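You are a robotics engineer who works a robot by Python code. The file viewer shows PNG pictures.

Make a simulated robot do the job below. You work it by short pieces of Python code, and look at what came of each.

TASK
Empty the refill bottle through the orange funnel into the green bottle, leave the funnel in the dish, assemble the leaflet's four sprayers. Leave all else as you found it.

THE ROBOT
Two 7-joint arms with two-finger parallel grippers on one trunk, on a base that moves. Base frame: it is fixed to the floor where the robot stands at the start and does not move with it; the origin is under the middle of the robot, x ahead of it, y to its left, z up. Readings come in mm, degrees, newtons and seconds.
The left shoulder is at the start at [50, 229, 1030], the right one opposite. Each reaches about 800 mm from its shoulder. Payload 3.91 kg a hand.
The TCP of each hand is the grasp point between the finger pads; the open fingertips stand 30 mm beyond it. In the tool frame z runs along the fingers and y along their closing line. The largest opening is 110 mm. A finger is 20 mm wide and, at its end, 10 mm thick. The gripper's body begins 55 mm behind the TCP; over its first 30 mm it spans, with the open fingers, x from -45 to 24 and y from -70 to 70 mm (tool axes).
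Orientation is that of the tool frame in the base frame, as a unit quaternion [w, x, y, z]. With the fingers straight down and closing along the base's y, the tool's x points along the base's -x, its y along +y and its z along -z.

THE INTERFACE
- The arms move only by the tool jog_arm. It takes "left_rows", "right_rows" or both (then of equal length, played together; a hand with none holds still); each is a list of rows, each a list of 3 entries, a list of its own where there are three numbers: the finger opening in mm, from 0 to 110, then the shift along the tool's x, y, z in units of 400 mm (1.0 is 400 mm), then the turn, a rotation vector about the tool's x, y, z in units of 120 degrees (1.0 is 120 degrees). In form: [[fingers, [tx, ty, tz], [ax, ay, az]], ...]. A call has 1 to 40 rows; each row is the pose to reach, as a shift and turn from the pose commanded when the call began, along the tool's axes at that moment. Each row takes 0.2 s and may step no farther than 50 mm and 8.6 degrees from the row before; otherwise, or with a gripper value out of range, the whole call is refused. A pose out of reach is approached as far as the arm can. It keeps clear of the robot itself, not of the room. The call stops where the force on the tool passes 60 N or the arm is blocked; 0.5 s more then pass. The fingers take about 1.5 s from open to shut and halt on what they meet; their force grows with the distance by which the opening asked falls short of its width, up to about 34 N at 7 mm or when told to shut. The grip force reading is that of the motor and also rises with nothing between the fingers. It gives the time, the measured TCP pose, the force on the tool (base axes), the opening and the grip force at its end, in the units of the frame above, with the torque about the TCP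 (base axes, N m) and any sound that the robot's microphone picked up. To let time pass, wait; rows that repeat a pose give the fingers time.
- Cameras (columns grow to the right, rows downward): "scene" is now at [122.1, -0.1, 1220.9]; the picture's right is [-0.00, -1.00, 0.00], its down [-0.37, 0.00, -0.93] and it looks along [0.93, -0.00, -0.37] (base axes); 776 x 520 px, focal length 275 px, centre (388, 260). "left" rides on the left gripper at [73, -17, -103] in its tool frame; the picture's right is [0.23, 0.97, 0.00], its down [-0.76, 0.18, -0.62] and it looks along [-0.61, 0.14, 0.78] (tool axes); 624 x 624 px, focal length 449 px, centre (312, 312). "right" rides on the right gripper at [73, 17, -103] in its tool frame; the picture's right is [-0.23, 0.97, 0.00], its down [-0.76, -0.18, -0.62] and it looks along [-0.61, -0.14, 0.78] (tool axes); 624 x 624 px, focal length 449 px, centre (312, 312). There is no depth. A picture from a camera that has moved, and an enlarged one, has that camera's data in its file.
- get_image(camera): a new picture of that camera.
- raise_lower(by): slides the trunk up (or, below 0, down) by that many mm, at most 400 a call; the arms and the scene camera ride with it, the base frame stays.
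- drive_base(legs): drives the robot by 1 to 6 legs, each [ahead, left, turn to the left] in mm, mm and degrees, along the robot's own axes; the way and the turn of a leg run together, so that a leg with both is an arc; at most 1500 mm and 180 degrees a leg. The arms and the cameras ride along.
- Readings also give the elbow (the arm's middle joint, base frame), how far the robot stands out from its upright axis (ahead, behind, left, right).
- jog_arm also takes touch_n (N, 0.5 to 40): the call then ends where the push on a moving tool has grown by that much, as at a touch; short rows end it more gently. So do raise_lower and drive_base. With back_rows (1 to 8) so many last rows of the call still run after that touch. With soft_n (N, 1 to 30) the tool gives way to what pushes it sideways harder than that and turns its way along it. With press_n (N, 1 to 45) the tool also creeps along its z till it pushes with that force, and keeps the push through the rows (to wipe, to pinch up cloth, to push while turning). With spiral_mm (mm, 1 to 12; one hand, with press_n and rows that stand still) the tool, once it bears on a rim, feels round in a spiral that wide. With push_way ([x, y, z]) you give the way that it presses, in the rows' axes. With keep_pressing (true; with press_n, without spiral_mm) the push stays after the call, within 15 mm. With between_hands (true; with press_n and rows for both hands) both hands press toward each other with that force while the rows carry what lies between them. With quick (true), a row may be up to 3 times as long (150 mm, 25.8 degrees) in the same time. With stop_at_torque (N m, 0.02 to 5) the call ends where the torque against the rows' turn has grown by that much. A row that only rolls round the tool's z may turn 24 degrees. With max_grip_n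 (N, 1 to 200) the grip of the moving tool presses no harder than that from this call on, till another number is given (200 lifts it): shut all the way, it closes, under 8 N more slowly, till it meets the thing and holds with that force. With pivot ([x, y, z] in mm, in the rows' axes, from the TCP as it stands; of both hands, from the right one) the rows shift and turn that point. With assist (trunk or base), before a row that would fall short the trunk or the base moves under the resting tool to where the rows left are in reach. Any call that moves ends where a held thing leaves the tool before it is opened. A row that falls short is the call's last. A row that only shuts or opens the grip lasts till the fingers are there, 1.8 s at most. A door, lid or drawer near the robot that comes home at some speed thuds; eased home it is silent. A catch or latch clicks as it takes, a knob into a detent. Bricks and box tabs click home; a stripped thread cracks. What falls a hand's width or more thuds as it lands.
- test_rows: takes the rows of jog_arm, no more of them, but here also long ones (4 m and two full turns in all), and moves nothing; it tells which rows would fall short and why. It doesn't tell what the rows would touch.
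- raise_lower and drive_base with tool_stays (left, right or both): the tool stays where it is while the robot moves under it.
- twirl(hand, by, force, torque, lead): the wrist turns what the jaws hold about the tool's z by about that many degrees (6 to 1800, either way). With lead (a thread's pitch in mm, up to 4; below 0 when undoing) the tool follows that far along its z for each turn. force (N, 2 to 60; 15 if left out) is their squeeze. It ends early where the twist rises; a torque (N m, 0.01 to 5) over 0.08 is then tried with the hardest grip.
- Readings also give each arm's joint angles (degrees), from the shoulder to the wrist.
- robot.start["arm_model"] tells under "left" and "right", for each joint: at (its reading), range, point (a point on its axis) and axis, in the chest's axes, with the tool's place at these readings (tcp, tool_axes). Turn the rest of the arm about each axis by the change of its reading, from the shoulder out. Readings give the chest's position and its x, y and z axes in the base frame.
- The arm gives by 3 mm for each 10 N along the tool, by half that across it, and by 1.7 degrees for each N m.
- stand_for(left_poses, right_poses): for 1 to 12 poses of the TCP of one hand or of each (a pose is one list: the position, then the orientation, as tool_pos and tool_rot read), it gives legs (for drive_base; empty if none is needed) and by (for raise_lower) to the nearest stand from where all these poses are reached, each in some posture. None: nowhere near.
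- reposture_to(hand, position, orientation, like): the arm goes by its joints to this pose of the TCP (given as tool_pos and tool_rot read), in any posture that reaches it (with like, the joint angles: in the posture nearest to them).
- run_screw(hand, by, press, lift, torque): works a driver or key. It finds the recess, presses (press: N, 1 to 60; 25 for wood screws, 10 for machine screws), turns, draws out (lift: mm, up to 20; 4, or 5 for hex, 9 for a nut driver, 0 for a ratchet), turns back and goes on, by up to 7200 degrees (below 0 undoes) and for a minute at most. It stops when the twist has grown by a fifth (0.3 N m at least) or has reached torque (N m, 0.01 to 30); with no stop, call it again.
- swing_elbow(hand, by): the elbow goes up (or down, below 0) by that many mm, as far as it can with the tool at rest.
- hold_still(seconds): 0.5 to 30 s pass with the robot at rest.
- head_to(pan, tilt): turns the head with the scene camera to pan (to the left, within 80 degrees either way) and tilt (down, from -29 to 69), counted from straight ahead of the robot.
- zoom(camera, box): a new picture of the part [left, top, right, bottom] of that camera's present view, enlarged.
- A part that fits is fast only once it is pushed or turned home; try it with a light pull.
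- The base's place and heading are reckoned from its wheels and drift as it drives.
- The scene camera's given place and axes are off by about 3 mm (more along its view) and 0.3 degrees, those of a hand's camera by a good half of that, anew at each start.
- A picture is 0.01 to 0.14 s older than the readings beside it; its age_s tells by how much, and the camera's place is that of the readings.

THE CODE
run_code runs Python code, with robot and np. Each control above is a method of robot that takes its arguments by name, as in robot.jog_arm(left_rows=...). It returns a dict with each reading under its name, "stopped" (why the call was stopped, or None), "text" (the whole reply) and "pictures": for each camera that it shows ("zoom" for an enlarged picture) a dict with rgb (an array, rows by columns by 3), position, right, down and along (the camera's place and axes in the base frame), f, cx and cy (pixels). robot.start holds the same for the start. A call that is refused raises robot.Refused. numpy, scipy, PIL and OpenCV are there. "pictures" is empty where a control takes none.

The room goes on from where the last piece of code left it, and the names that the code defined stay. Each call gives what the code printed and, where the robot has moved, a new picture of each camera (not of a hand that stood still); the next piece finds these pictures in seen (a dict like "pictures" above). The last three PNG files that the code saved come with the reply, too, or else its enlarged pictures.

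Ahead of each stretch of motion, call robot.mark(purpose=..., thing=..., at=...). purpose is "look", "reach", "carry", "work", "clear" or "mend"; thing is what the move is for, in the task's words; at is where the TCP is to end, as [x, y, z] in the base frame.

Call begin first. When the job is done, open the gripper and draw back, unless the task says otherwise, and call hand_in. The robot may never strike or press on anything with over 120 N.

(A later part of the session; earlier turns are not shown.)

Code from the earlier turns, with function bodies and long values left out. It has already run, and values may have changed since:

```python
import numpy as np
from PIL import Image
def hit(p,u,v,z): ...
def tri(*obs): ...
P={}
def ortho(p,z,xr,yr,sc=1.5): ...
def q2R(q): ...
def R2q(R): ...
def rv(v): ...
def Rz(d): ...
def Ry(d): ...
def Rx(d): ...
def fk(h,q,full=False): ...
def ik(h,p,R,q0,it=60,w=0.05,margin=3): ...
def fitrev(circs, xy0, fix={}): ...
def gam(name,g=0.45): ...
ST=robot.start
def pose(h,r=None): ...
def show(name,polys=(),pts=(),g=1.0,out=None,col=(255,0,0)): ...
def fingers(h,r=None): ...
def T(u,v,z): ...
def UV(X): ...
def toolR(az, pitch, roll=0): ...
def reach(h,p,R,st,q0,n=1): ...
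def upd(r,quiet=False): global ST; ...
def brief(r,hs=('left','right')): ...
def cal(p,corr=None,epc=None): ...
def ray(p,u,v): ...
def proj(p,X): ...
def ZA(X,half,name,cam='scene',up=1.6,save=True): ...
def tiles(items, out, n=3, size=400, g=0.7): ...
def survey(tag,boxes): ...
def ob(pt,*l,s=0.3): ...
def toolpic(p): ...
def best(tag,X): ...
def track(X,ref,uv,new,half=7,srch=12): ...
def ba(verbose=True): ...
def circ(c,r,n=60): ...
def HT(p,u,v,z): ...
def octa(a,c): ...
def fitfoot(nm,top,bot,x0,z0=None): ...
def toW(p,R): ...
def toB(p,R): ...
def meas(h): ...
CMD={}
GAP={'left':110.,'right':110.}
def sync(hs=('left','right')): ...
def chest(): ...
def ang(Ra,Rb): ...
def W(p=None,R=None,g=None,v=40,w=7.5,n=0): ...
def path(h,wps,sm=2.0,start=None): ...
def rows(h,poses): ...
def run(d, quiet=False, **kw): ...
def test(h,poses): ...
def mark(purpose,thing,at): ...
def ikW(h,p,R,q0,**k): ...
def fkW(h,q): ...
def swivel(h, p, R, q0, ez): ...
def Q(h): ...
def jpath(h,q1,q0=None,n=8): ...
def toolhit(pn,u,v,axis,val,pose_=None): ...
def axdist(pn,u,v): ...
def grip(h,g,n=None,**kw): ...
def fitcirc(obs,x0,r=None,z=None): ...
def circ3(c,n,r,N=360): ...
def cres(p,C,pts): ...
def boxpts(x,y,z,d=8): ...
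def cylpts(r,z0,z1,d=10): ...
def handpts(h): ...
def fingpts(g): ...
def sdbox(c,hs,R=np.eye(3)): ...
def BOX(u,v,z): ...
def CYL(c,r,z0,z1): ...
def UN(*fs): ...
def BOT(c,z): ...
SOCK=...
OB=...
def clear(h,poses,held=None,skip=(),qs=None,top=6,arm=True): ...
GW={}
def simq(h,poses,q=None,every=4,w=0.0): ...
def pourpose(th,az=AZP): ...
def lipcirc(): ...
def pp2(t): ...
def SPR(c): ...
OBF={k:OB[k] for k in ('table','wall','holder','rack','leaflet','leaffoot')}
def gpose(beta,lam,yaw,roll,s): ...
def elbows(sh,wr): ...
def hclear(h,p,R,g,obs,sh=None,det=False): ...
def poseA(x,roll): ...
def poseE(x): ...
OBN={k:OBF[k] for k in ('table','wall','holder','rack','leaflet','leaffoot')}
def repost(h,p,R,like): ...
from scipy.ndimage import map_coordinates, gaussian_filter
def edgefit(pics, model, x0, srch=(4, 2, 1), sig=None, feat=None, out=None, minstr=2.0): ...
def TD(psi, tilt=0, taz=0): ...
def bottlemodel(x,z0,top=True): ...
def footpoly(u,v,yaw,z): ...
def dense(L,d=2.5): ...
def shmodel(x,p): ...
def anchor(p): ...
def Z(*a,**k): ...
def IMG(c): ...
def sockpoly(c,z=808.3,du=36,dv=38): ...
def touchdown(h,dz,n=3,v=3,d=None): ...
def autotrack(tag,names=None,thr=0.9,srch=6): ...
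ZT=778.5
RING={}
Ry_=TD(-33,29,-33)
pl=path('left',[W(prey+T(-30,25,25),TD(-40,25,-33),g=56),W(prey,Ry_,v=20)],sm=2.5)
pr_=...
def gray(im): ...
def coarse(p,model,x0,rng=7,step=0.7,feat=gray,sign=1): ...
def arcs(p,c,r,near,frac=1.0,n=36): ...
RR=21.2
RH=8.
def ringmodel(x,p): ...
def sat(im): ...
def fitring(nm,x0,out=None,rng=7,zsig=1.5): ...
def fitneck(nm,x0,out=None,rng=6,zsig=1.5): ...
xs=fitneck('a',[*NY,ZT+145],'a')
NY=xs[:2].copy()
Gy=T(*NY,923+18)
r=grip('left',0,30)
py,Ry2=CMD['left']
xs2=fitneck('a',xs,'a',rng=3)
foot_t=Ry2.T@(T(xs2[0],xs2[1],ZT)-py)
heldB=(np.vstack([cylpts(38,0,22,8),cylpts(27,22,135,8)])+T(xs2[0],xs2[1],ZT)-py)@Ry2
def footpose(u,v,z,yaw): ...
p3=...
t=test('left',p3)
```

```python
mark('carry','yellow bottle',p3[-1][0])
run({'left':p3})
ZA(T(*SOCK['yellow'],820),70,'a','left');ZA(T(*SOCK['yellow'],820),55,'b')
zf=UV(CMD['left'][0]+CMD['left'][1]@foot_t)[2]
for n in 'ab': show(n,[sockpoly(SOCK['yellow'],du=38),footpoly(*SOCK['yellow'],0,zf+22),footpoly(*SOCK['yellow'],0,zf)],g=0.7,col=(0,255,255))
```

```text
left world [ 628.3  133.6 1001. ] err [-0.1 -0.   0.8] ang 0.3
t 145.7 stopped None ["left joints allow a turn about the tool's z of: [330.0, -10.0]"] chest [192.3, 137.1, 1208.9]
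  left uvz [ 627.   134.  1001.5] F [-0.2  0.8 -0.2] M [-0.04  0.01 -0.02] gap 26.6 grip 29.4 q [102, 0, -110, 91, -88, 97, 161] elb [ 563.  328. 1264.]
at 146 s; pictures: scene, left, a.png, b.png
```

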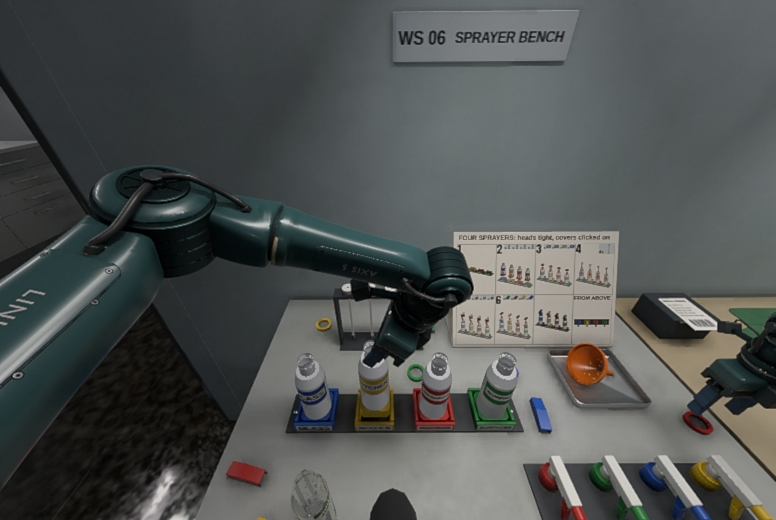

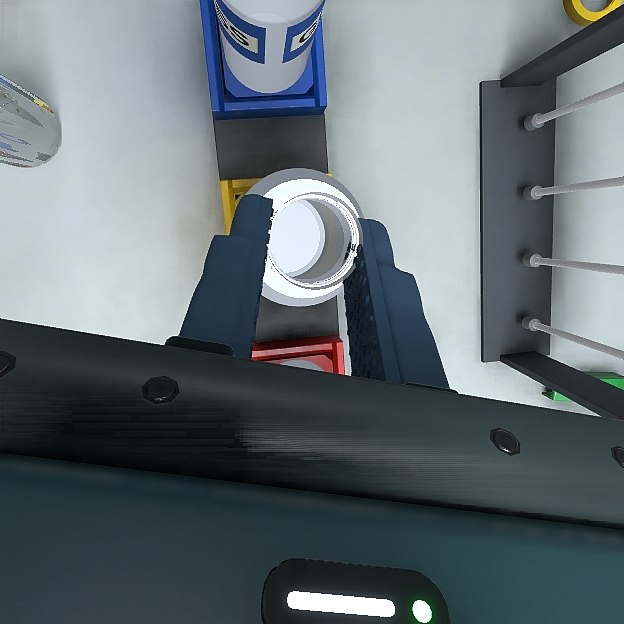

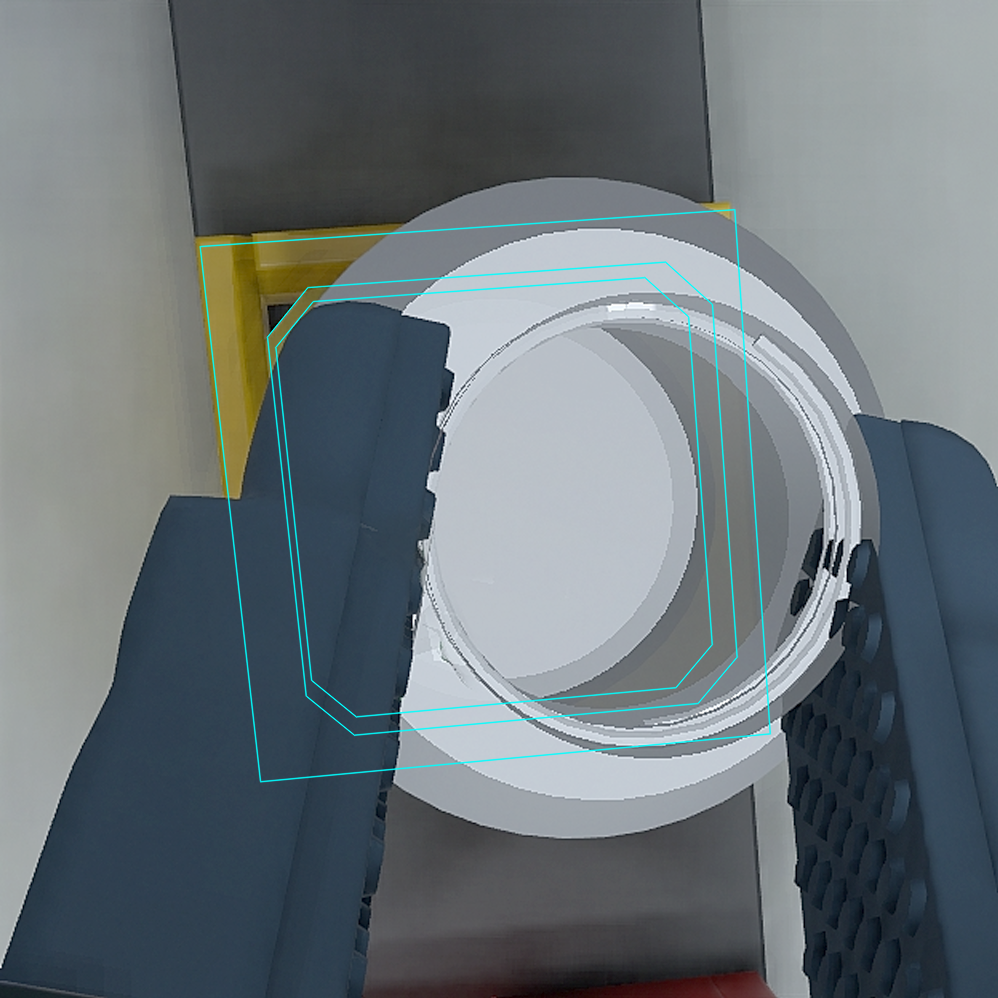

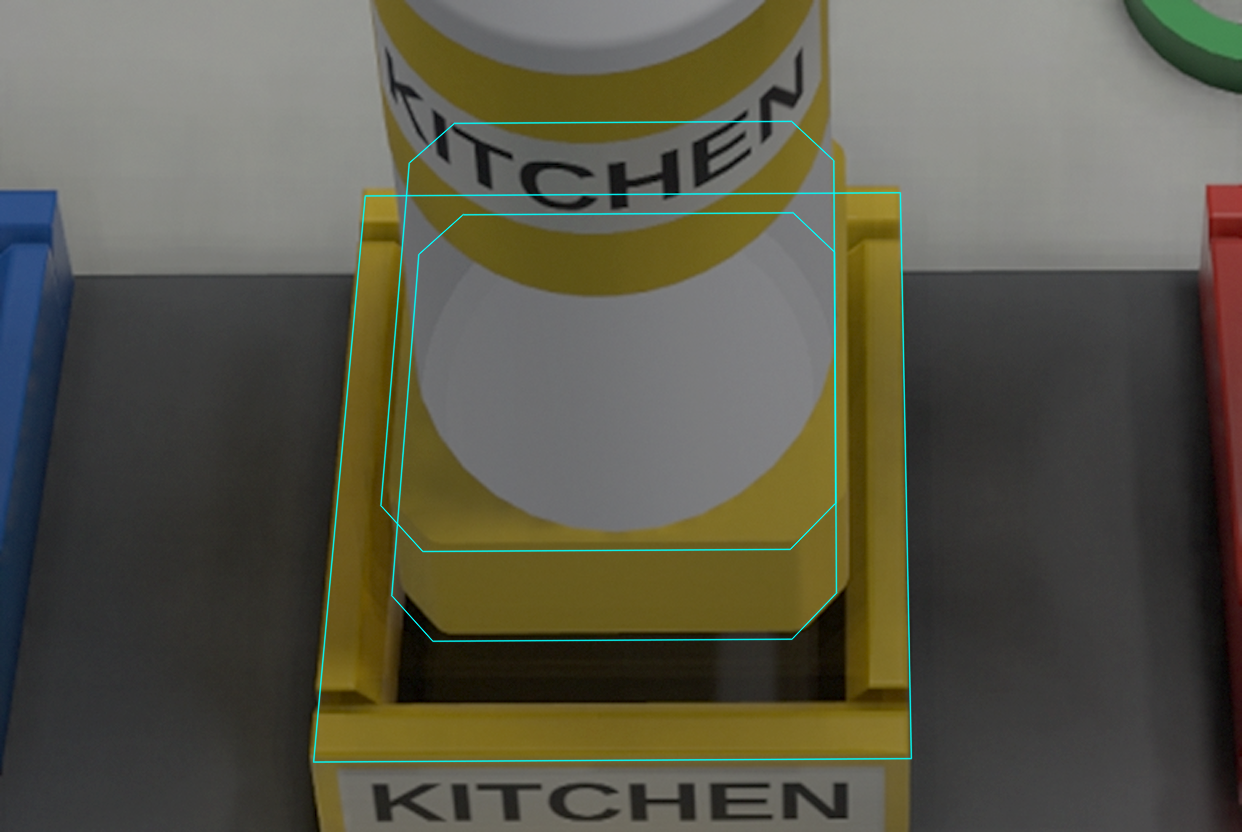

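```python
p,R=CMD['left'];d=T(-0.4,1.4,0)
mark('carry','yellow bottle',p+T(0,0,-36))
r=run({'left':path('left',[W(p+d+T(0,0,-6),v=5),W(p+d+T(0,0,-42),v=5)],sm=1)},touch_n=4)
zf=UV(CMD['left'][0]+CMD['left'][1]@foot_t)[2];print('foot z',zf)
assert r['stopped'] and zf<786.5
mark('clear','yellow bottle',CMD['left'][0])
grip('left',52);GW['left']=0;OB['yellow']=BOT(SOCK['yellow'],783)
def ringpose(c,R,h=1.2,s=0.):
    # pose with the lowest fingertip edge h above the table and the ring's axis s beyond that edge
    C=np.array([[10,0,30],[-10,0,30.]])@R.T
    if abs(C[0,2]-C[1,2])<0.5: low=C.mean(0);d=0*low
    else:
        i=C[:,2].argmin();low=C[i];d=C[1-i]-low;d[2]=0;d/=np.linalg.norm(d)
    return T(c[0],c[1],ZT+h)-s*d-low
Ryr=TD(-25,23,-25);pyr=ringpose(RING['yellow'],Ryr,s=4.5)
p,R=CMD['left']
pl=path('left',[W(p-55*R[:,2]+[0,0,10],v=20),W(T(720,290,1040),TD(15,18,10),g=64),W(T(815,335,930),Ryr),W(pyr-55*Ryr[:,2],v=25)],sm=2.5);print(len(pl))
p2=[(pyr-t*Ryr[:,2],Ryr,64) for t in (30,15,0)]
clear('left',pl[2:]+p2);test('left',pl+p2)
```

```text
left world [627.4 134.6 965.9] err [-0.6 -0.4  7.4] ang 0.2
t 148.2 stopped stopped in row 10 (left hand): the force on the tool changed by as much as was asked; the commanded pose now lies on the row's line, as far along as the tool got ["left joints allow a turn about the tool's z of: [330.0, -10.0]", "stopped in row 10 (left hand): the force on the tool changed by as much as was asked; the commanded pose now lies on the row's line, as far along as the tool got"] chest [192.0, 137.1, 1208.8]
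  left uvz [625.9 134.5 966.3] F [0.3 0.9 1. ] M [0.02 0.02 0.04] gap 26.6 grip 30.1 q [98, 0, -113, 90, -91, 95, 162] elb [ 565.  322. 1247.]
foot z 784.6324174405323
left world [627.6 134.5 965.9] err [ 0.3 -0.1  0. ] ang 0.5
t 149.0 stopped None ["left joints allow a turn about the tool's z of: [330.0, -10.0]"] chest [192.2, 137.1, 1208.9]
  left uvz [626.1 134.5 966.3] F [-0.6  0.2 -0.1] M [ 0.02 -0.01 -0.03] gap 52.5 grip 0.1 q [98, 0, -113, 90, -90, 95, 163] elb [ 565.  322. 1247.]
23
clear: [(1, 'fing-table', 23), (11, 'hand-rack', 23), (17, 'fing-yellow', 0), (23, 'fing-rack', 23), (40, 'hand-tubes', 20), (45, 'fing-blue', 6)] q end [  72.   17. -104.   37.  -83.   42.   -6.]
test: every row is in reach
at 149 s; pictures: scene, left
```

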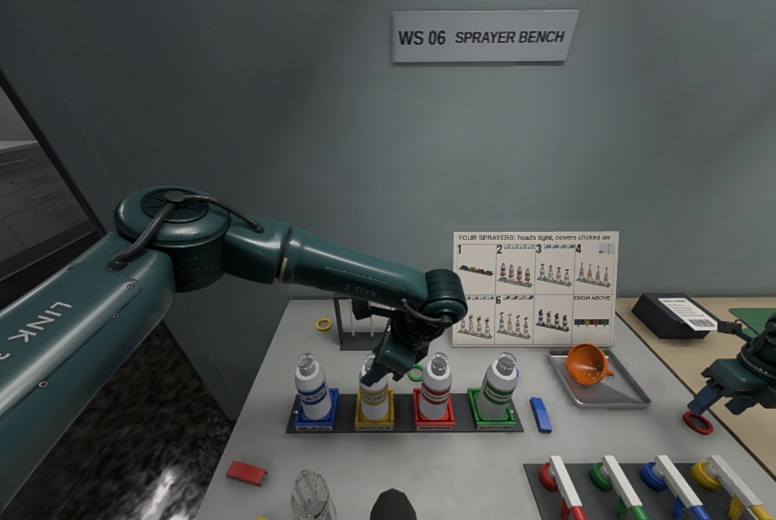

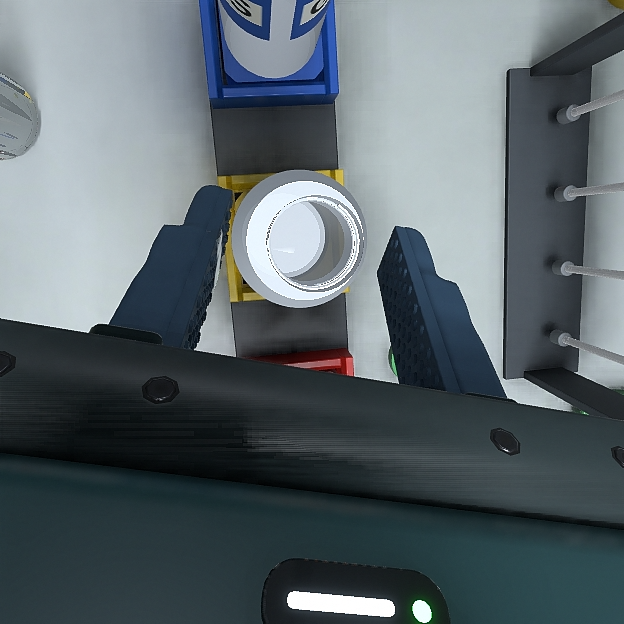

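```python
Ryr=TD(-36,24,-36);pyr=ringpose(RING['yellow'],Ryr,s=4.5)
p,R=CMD['left']
pl=path('left',[W(p-55*R[:,2]+[0,0,10],v=20),W(T(720,290,1040),TD(10,18,5),g=64),W(T(815,345,935),Ryr),W(pyr-50*Ryr[:,2],v=25)],sm=2.5)
p2=[(pyr-t*Ryr[:,2],Ryr,64) for t in (30,15,0)]
clear('left',pl[2:]+p2);t=test('left',pl+p2);assert 'every row' in t
xr=fitring('c',[*RING['red'],ZT+8.5],zsig=0.1)
Rr_=TD(0);prr=ringpose(xr[:2],Rr_,h=7)
pr_=[(*CMD['right'],GAP['right'])]*15+path('right',[W(prr+[0,0,20],Rr_,g=58,v=14),W(prr,v=10)])
mark('reach','yellow ring',pyr)
run({'left':pl,'right':pr_})
ZA(T(*RING['yellow'],ZT+5),40,'a','left');xy_=fitring('a',[*RING['yellow'],ZT+8],'a')
ZA(T(*xr[:2],ZT+5),40,'c','right');xr2=fitring('c',xr,'c',rng=3)
```

```text
clear: [(1, 'fing-table', 25), (16, 'hand-rack', 25), (17, 'fing-yellow', 0), (22, 'fing-rack', 25), (45, 'fing-blue', 7), (46, 'hand-tubes', 25)] q end [  71.   17. -100.   33.  -76.   44.  -25.]
test: every row is in reach
fit [ 605.34 -514.07  789.32] n 69 inl 0.93
left world [859.4 320.  855.9] err [ 1.3  0.8 -0.9] ang 0.7
right world [ 605.  -514.1  815.1] err [-0.3 -0.  -0.4] ang 0.2
t 154.4 stopped None ["left joints allow a turn about the tool's z of: [150.0, -190.0]", "right joints allow a turn about the tool's z of: [190.0, -150.0]"] chest [191.7, 136.7, 1209.8]
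  left uvz [858.  320.  856.8] F [0.4 0.1 0.3] M [ 0.01 -0.01  0.01] gap 63.5 grip 0.1 q [77, 26, -102, 51, -82, 45, -14] elb [ 533.  465. 1140.]
  right uvz [ 605.1 -514.2  814.5] F [ 0.2  0.5 -0.1] M [-0.02  0.03 -0.05] gap 58.1 grip 0.0 q [68, 69, -104, 50, -72, 59, -23] elb [ 374. -396. 1157.]
fit [878.59 302.3  789.62] n 68 inl 0.84
fit [ 605.04 -514.09  788.56] n 69 inl 0.96
at 154 s; pictures: scene, right, left, a.png, c.png
```

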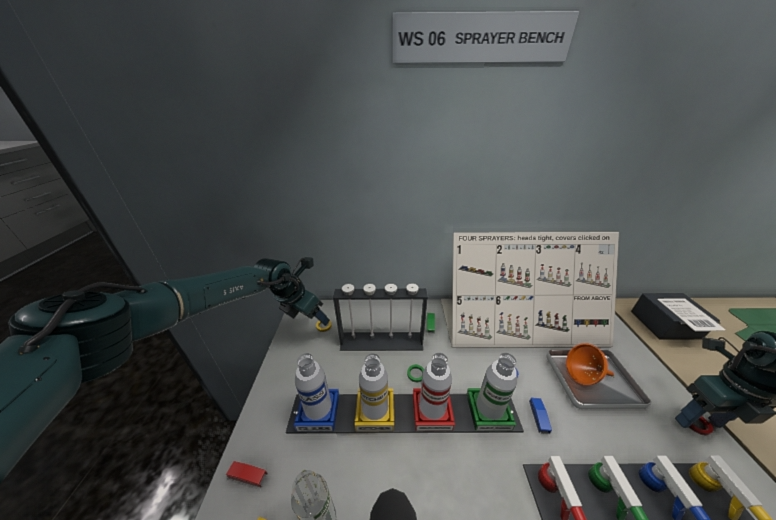

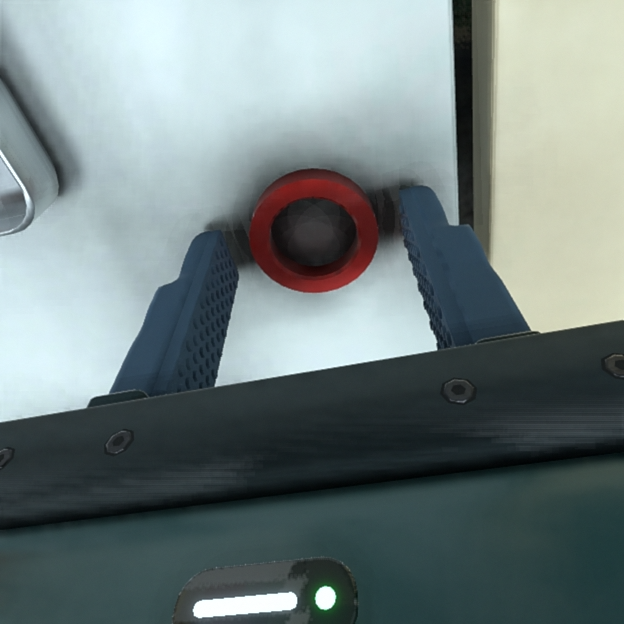

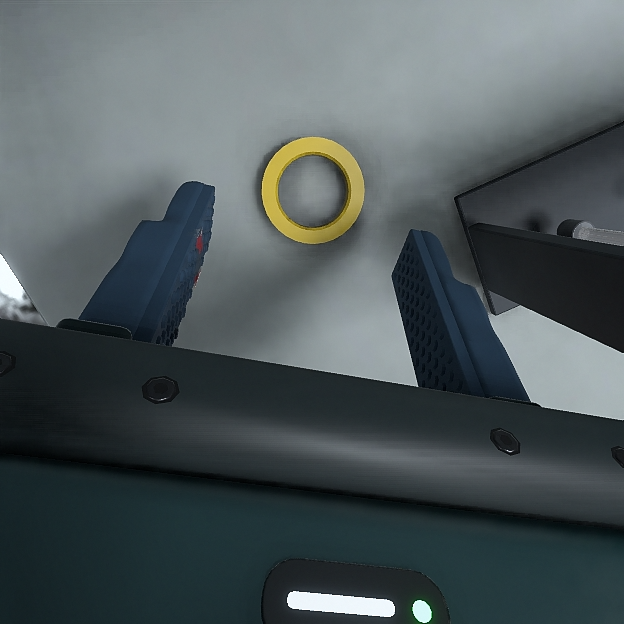

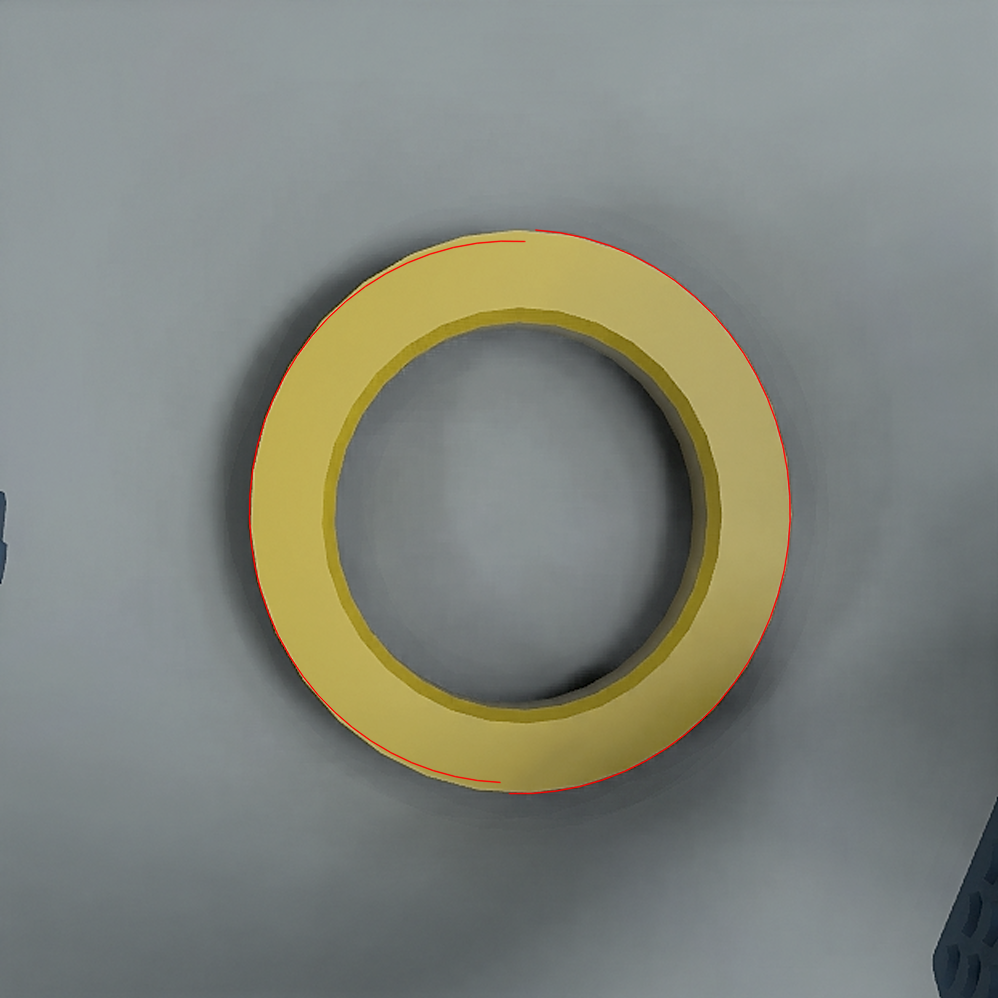

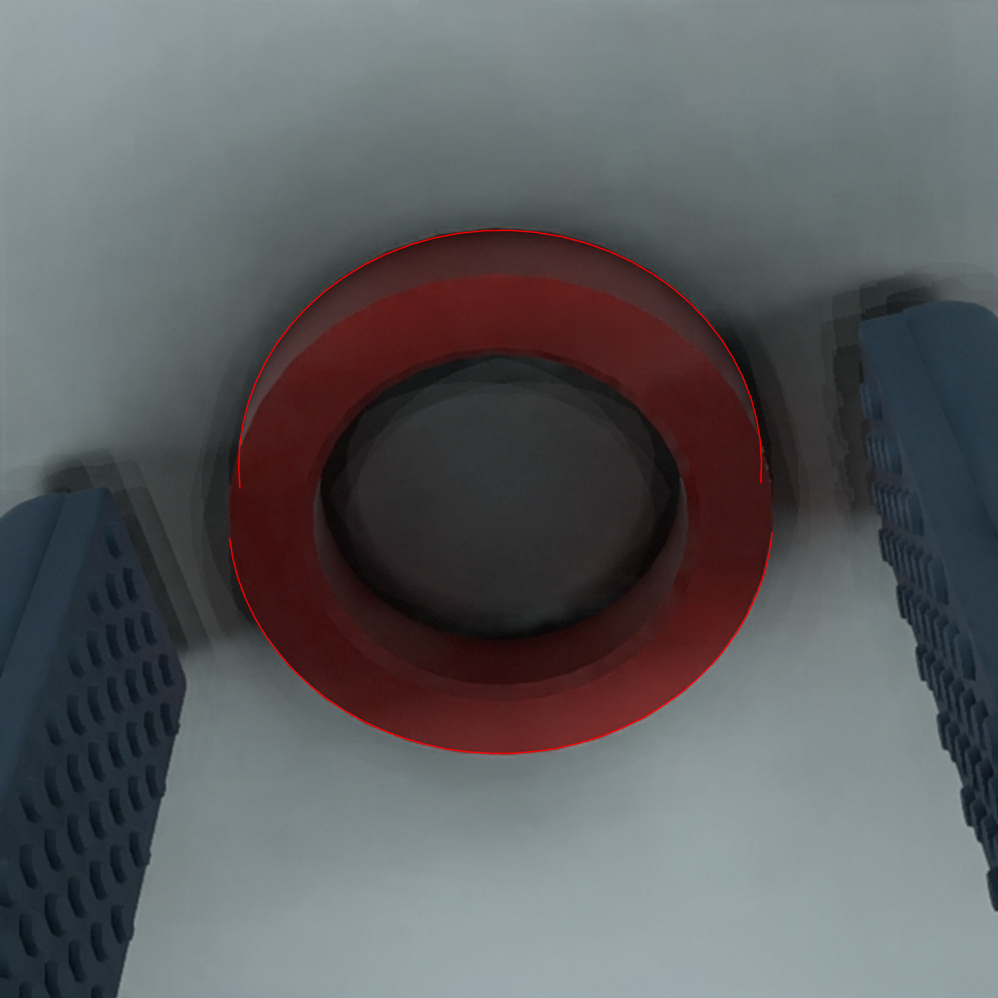

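```python
RR=21.5
xy_=fitring('a',xy_,rng=1);xr2=fitring('c',xr2,rng=1)
pyr=ringpose(xy_[:2],Ryr,h=0.6,s=4.5);prr=ringpose(xr2[:2],Rr_,h=1.2)
mark('reach','yellow ring',pyr)
run({'left':path('left',[W(pyr+[0,0,12]-8*Ryr[:,2],Ryr,g=58,v=14),W(pyr+[0,0,5],v=8)])})
r=run({'left':path('left',[W(pyr,v=2.5)],sm=1),'right':path('right',[W(prr,v=2.5)],sm=1)},touch_n=3)
r=run({h:[(*CMD[h],0)] for h in CMD},max_grip_n=14)
ZA(T(*xy_[:2],ZT+5),40,'a','left');xy2=fitring('a',xy_,'a',rng=3)
ZA(T(*xr[:2],ZT+5),40,'c','right');xr3=fitring('c',xr2,'c',rng=3)
ZA(T(*xy_[:2],ZT+15),35,'b');gam('b',0.7)
```

```text
fit [878.48 302.07 786.98] n 69 inl 0.83
fit [ 604.08 -513.88  786.8 ] n 70 inl 0.96
left world [872.7 306.8 815.7] err [0.3 0.3 0.2] ang 0.4
t 156.0 stopped None ["left joints allow a turn about the tool's z of: [150.0, -200.0]"] chest [191.7, 136.7, 1209.8]
  left uvz [871.3 307.7 816.6] F [ 0.2  0.2 -0.4] M [0.   0.02 0.04] gap 57.8 grip 0.0 q [71, 18, -99, 35, -79, 44, -23] elb [ 538.  418. 1107.]
left world [871.1 307.4 811.7] err [-1.3  0.8  1.1] ang 0.3
right world [ 603.6 -513.3  810.2] err [-0.4  0.5  0.5] ang 0.2
t 157.2 stopped None ["left joints allow a turn about the tool's z of: [140.0, -200.0]", "right joints allow a turn about the tool's z of: [200.0, -150.0]"] chest [191.7, 136.8, 1209.8]
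  left uvz [869.7 307.8 813. ] F [-0.  -0.4  0.1] M [-0.03  0.01  0.01] gap 57.8 grip 0.0 q [70, 17, -99, 34, -78, 44, -24] elb [ 540.  419. 1104.]
  right uvz [ 603.6 -513.6  809.7] F [-0.5  0.6  0.7] M [0.01 0.01 0.06] gap 58.1 grip 0.0 q [67, 69, -104, 50, -72, 58, -23] elb [ 374. -397. 1155.]
left world [872.8 309.1 811.3] err [0.8 2.3 0.4] ang 0.1
right world [ 604.  -513.2  810.2] err [0.1 0.5 0.4] ang 0.0
t 158.6 stopped None ["left joints allow a turn about the tool's z of: [140.0, -200.0]", "right joints allow a turn about the tool's z of: [200.0, -150.0]"] chest [191.5, 136.9, 1209.8]
  left uvz [870.8 309.5 811.4] F [-0.2 -0.1 -0.1] M [-0.03  0.01 -0.03] gap 42.3 grip 12.2 q [70, 17, -98, 33, -78, 44, -25] elb [ 537.  415. 1105.]
  right uvz [ 603.9 -513.5  809.7] F [0.6 0.3 2.7] M [-0.03  0.02 -0.01] gap 41.7 grip 11.7 q [67, 68, -104, 50, -72, 58, -23] elb [ 374. -397. 1155.]
fit [879.56 302.02 784.83] n 64 inl 0.83
fit [ 603.76 -513.43  786.78] n 68 inl 0.94
at 159 s; pictures: scene, right, left, a.png, c.png, b.png
```

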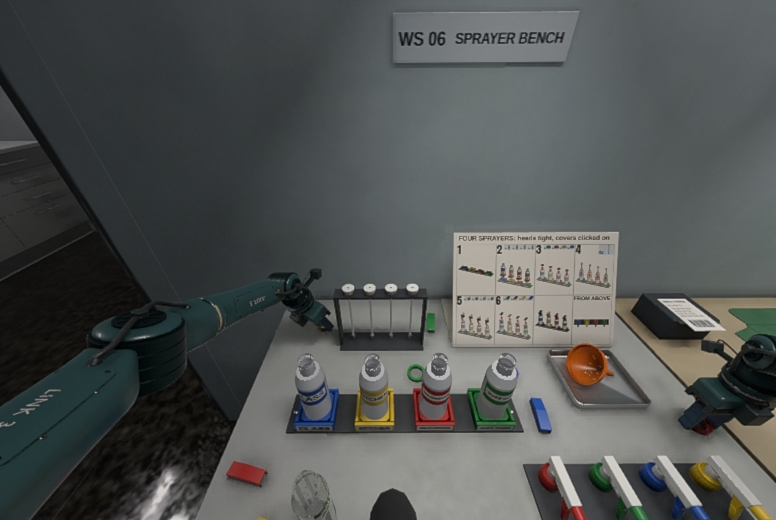

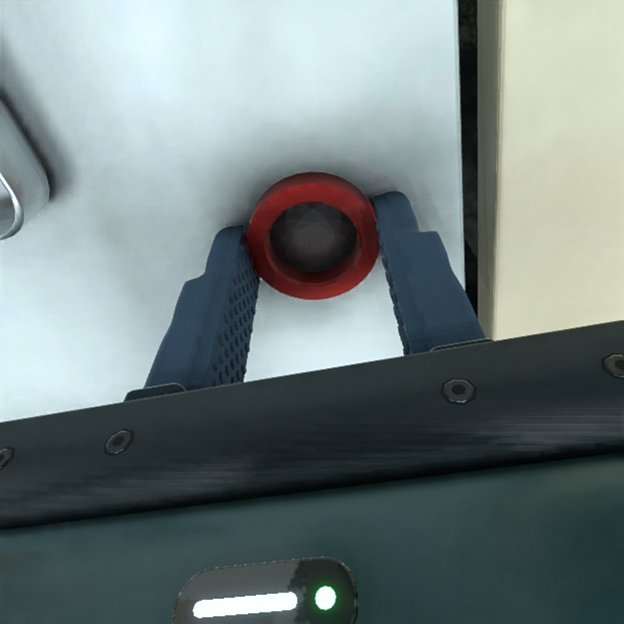

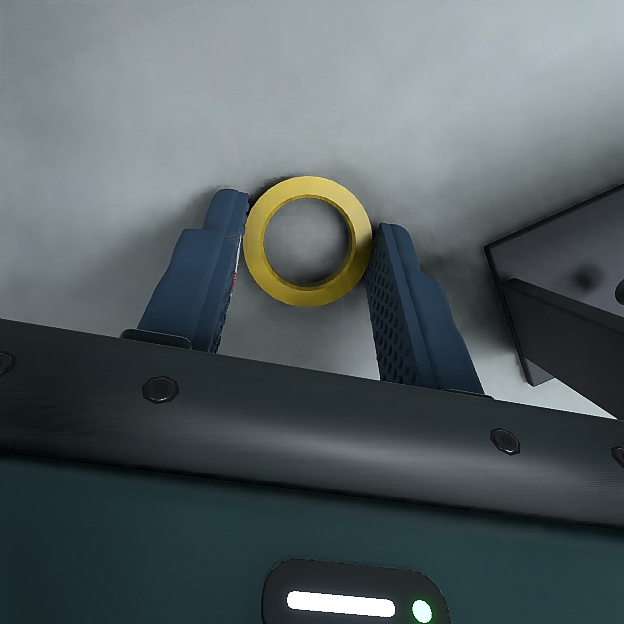

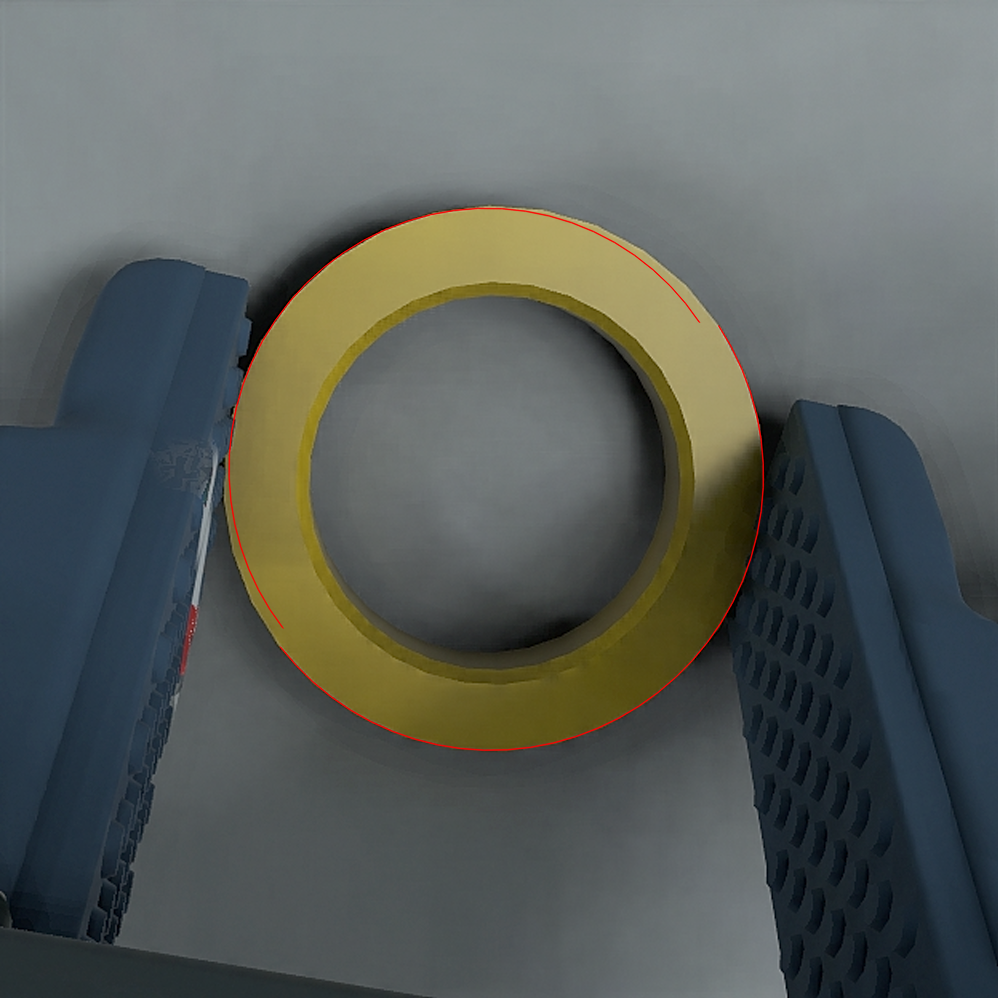

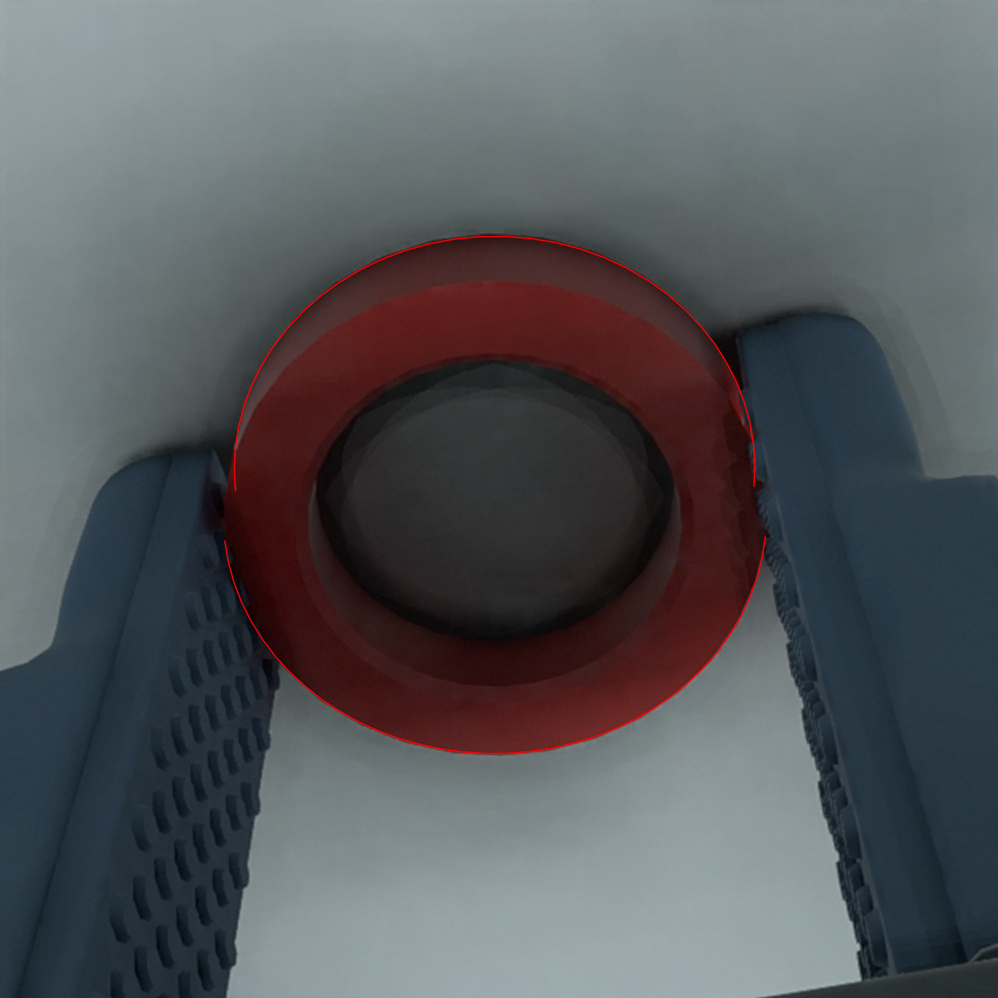

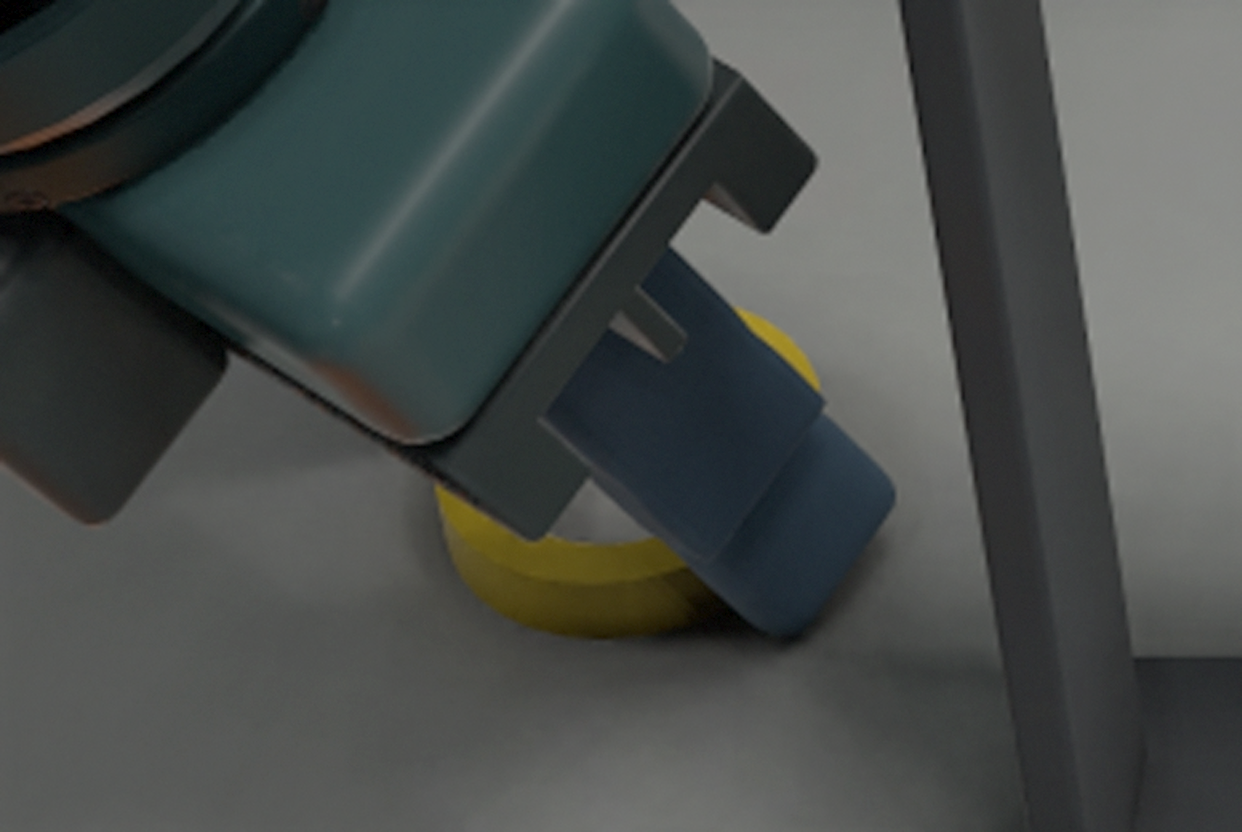

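```python
import inspect
import os
print(os.getcwd())
for c in ['scene','left','right']:
    p=IMG(c);P['now_'+c]=anchor(p) if c!='scene' else p
    Image.fromarray(p['rgb']).save('now_'+c+'.png')
print(ST['text'])
print(list(OBF.keys()) if 'OBF' in globals() else None, list(OBN.keys()) if 'OBN' in globals() else None)
```

```text
/workdir/runs/start0
time_s: 158.6
left_tool_pos: [830.6, 405.2, 811.4]
left_tool_rot: [0.052, 0.947, -0.247, 0.2]
left_contact_force: [-0.2, -0.1, -0.1]
left_mean force: [0.06, 0.04, 0.2]
left_torque: [-0.03, 0.01, -0.03]
left_finger_gap: 42.3
left_grip_force: 12.2
left_joint angles: [70.3, 17.0, -98.5, 33.0, -78.1, 44.3, -24.7]
left_elbow: [487.5, 472.3, 1105.4]
right_tool_pos: [657.7, -442.5, 809.7]
right_tool_rot: [0.0, 0.998, 0.057, -0.001]
right_contact_force: [0.6, 0.4, 2.7]
right_mean force: [-0.23, -0.05, 2.02]
right_torque: [-0.03, 0.02, -0.01]
right_finger_gap: 41.7
right_grip_force: 11.7
right_joint angles: [67.0, 68.5, -104.0, 49.6, -71.8, 57.9, -23.3]
right_elbow: [416.5, -352.1, 1154.9]
left joints allow a turn about the tool's z of: [140.0, -200.0]
right joints allow a turn about the tool's z of: [200.0, -150.0]
trunk travel left (down, up): [-428.0, 75.0]
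robot x, y, heading: [193.2, 136.4, 6.5]
stands out: [715.0, 295.0, 361.0, 685.0]
chest position: [191.5, 136.9, 1209.8]
chest axes: [[0.9937, 0.1125, 0.0002], [-0.1125, 0.9937, -0.0003], [-0.0002, 0.0003, 1.0]]
head pan, tilt: [0.0, 33.9]
['table', 'wall', 'holder', 'rack', 'leaflet', 'leaffoot', 'blue', 'yellow', 'red', 'green'] ['table', 'wall', 'holder', 'rack', 'leaflet', 'leaffoot', 'blue', 'yellow', 'red', 'green']
at 159 s; pictures: now_scene.png, now_left.png, now_right.png
```

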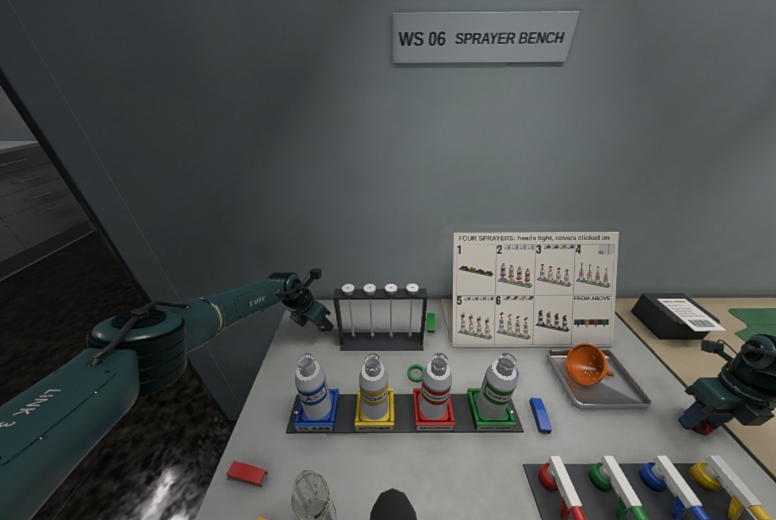

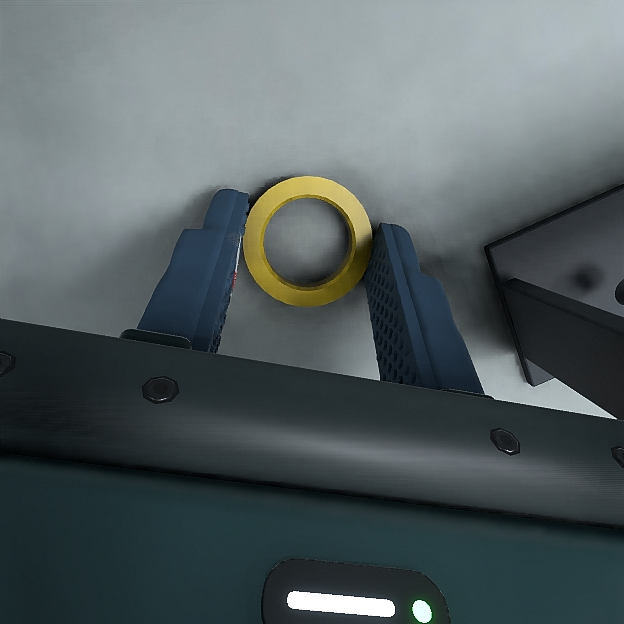

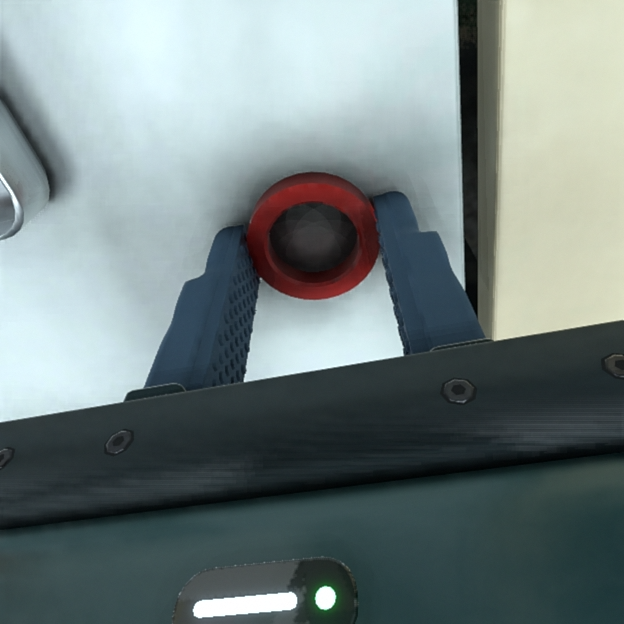

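```python
Z([530,240,620,300],'lf34','scene',1.6);Z([450,290,540,350],'lf56','scene',1.6);Z([530,290,620,350],'lf78','scene',1.6)
print([k for k in P.keys()])
```

```text
['l1', 'l2', 'r1', 'sa', 'sb', 'sc', 'sh', 'sr', 'wide', 'a', 'b', 'f1', 'f2', 'f3', 'g1', 'g2', 'g3', 'k1', 'k2', 'k3', 'k4', 'nb', 'nr', 'ng', 'ny', 't1', 't2', 't3', 'A0', 'A1', 'A2', 'A3', 'A4', 'A5', 'A6', 'A7', 'A8', 'A9', 'A10', 'A11', 'A12', 'A13', 'A14', 'A15', 'A16', 'A17', 'A18', 'A19', 'B0', 'B1', 'B2', 'B3', 'B4', 'B5', 'B6', 'B7', 'B8', 'B9', 'B10', 'B11', 'B12', 'B13', 'B14', 'B15', 'B16', 'B17', 'B18', 'B19', 'l3', 'l4', 'r2', 'bb', 'br', 'by', 'lf', 'dish', 'gc', 'hr', 'hy', 'cr', 'C0', 'C1', 'C2', 'C3', 'C4', 'C5', 'C6', 'C7', 'C8', 'C9', 'C10', 'C11', 'C12', 'C13', 'C14', 'C15', 'C16', 'C17', 'C18', 'C19', 'hand1', 'D0', 'D1', 'D2', 'D3', 'D4', 'D5', 'D6', 'D7', 'D8', 'D9', 'D10', 'D11', 'D12', 'D13', 'D14', 'D15', 'D16', 'D17', 'D18', 'D19', 'f4', 'f5', 'hand2', 'c', 'w1', 'w2', 'w3', 'E0', 'E1', 'E2', 'E3', 'E4', 'E5', 'E6', 'E7', 'E8', 'E9', 'E10', 'E11', 'E12', 'E13', 'E14', 'ryellow', 'rgreen', 'rblue', 'rred', 'gcl', 'now_scene', 'now_left', 'now_right', 'lf34', 'lf56', 'lf78']
at 159 s; pictures: lf34.png, lf56.png, lf78.png
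```

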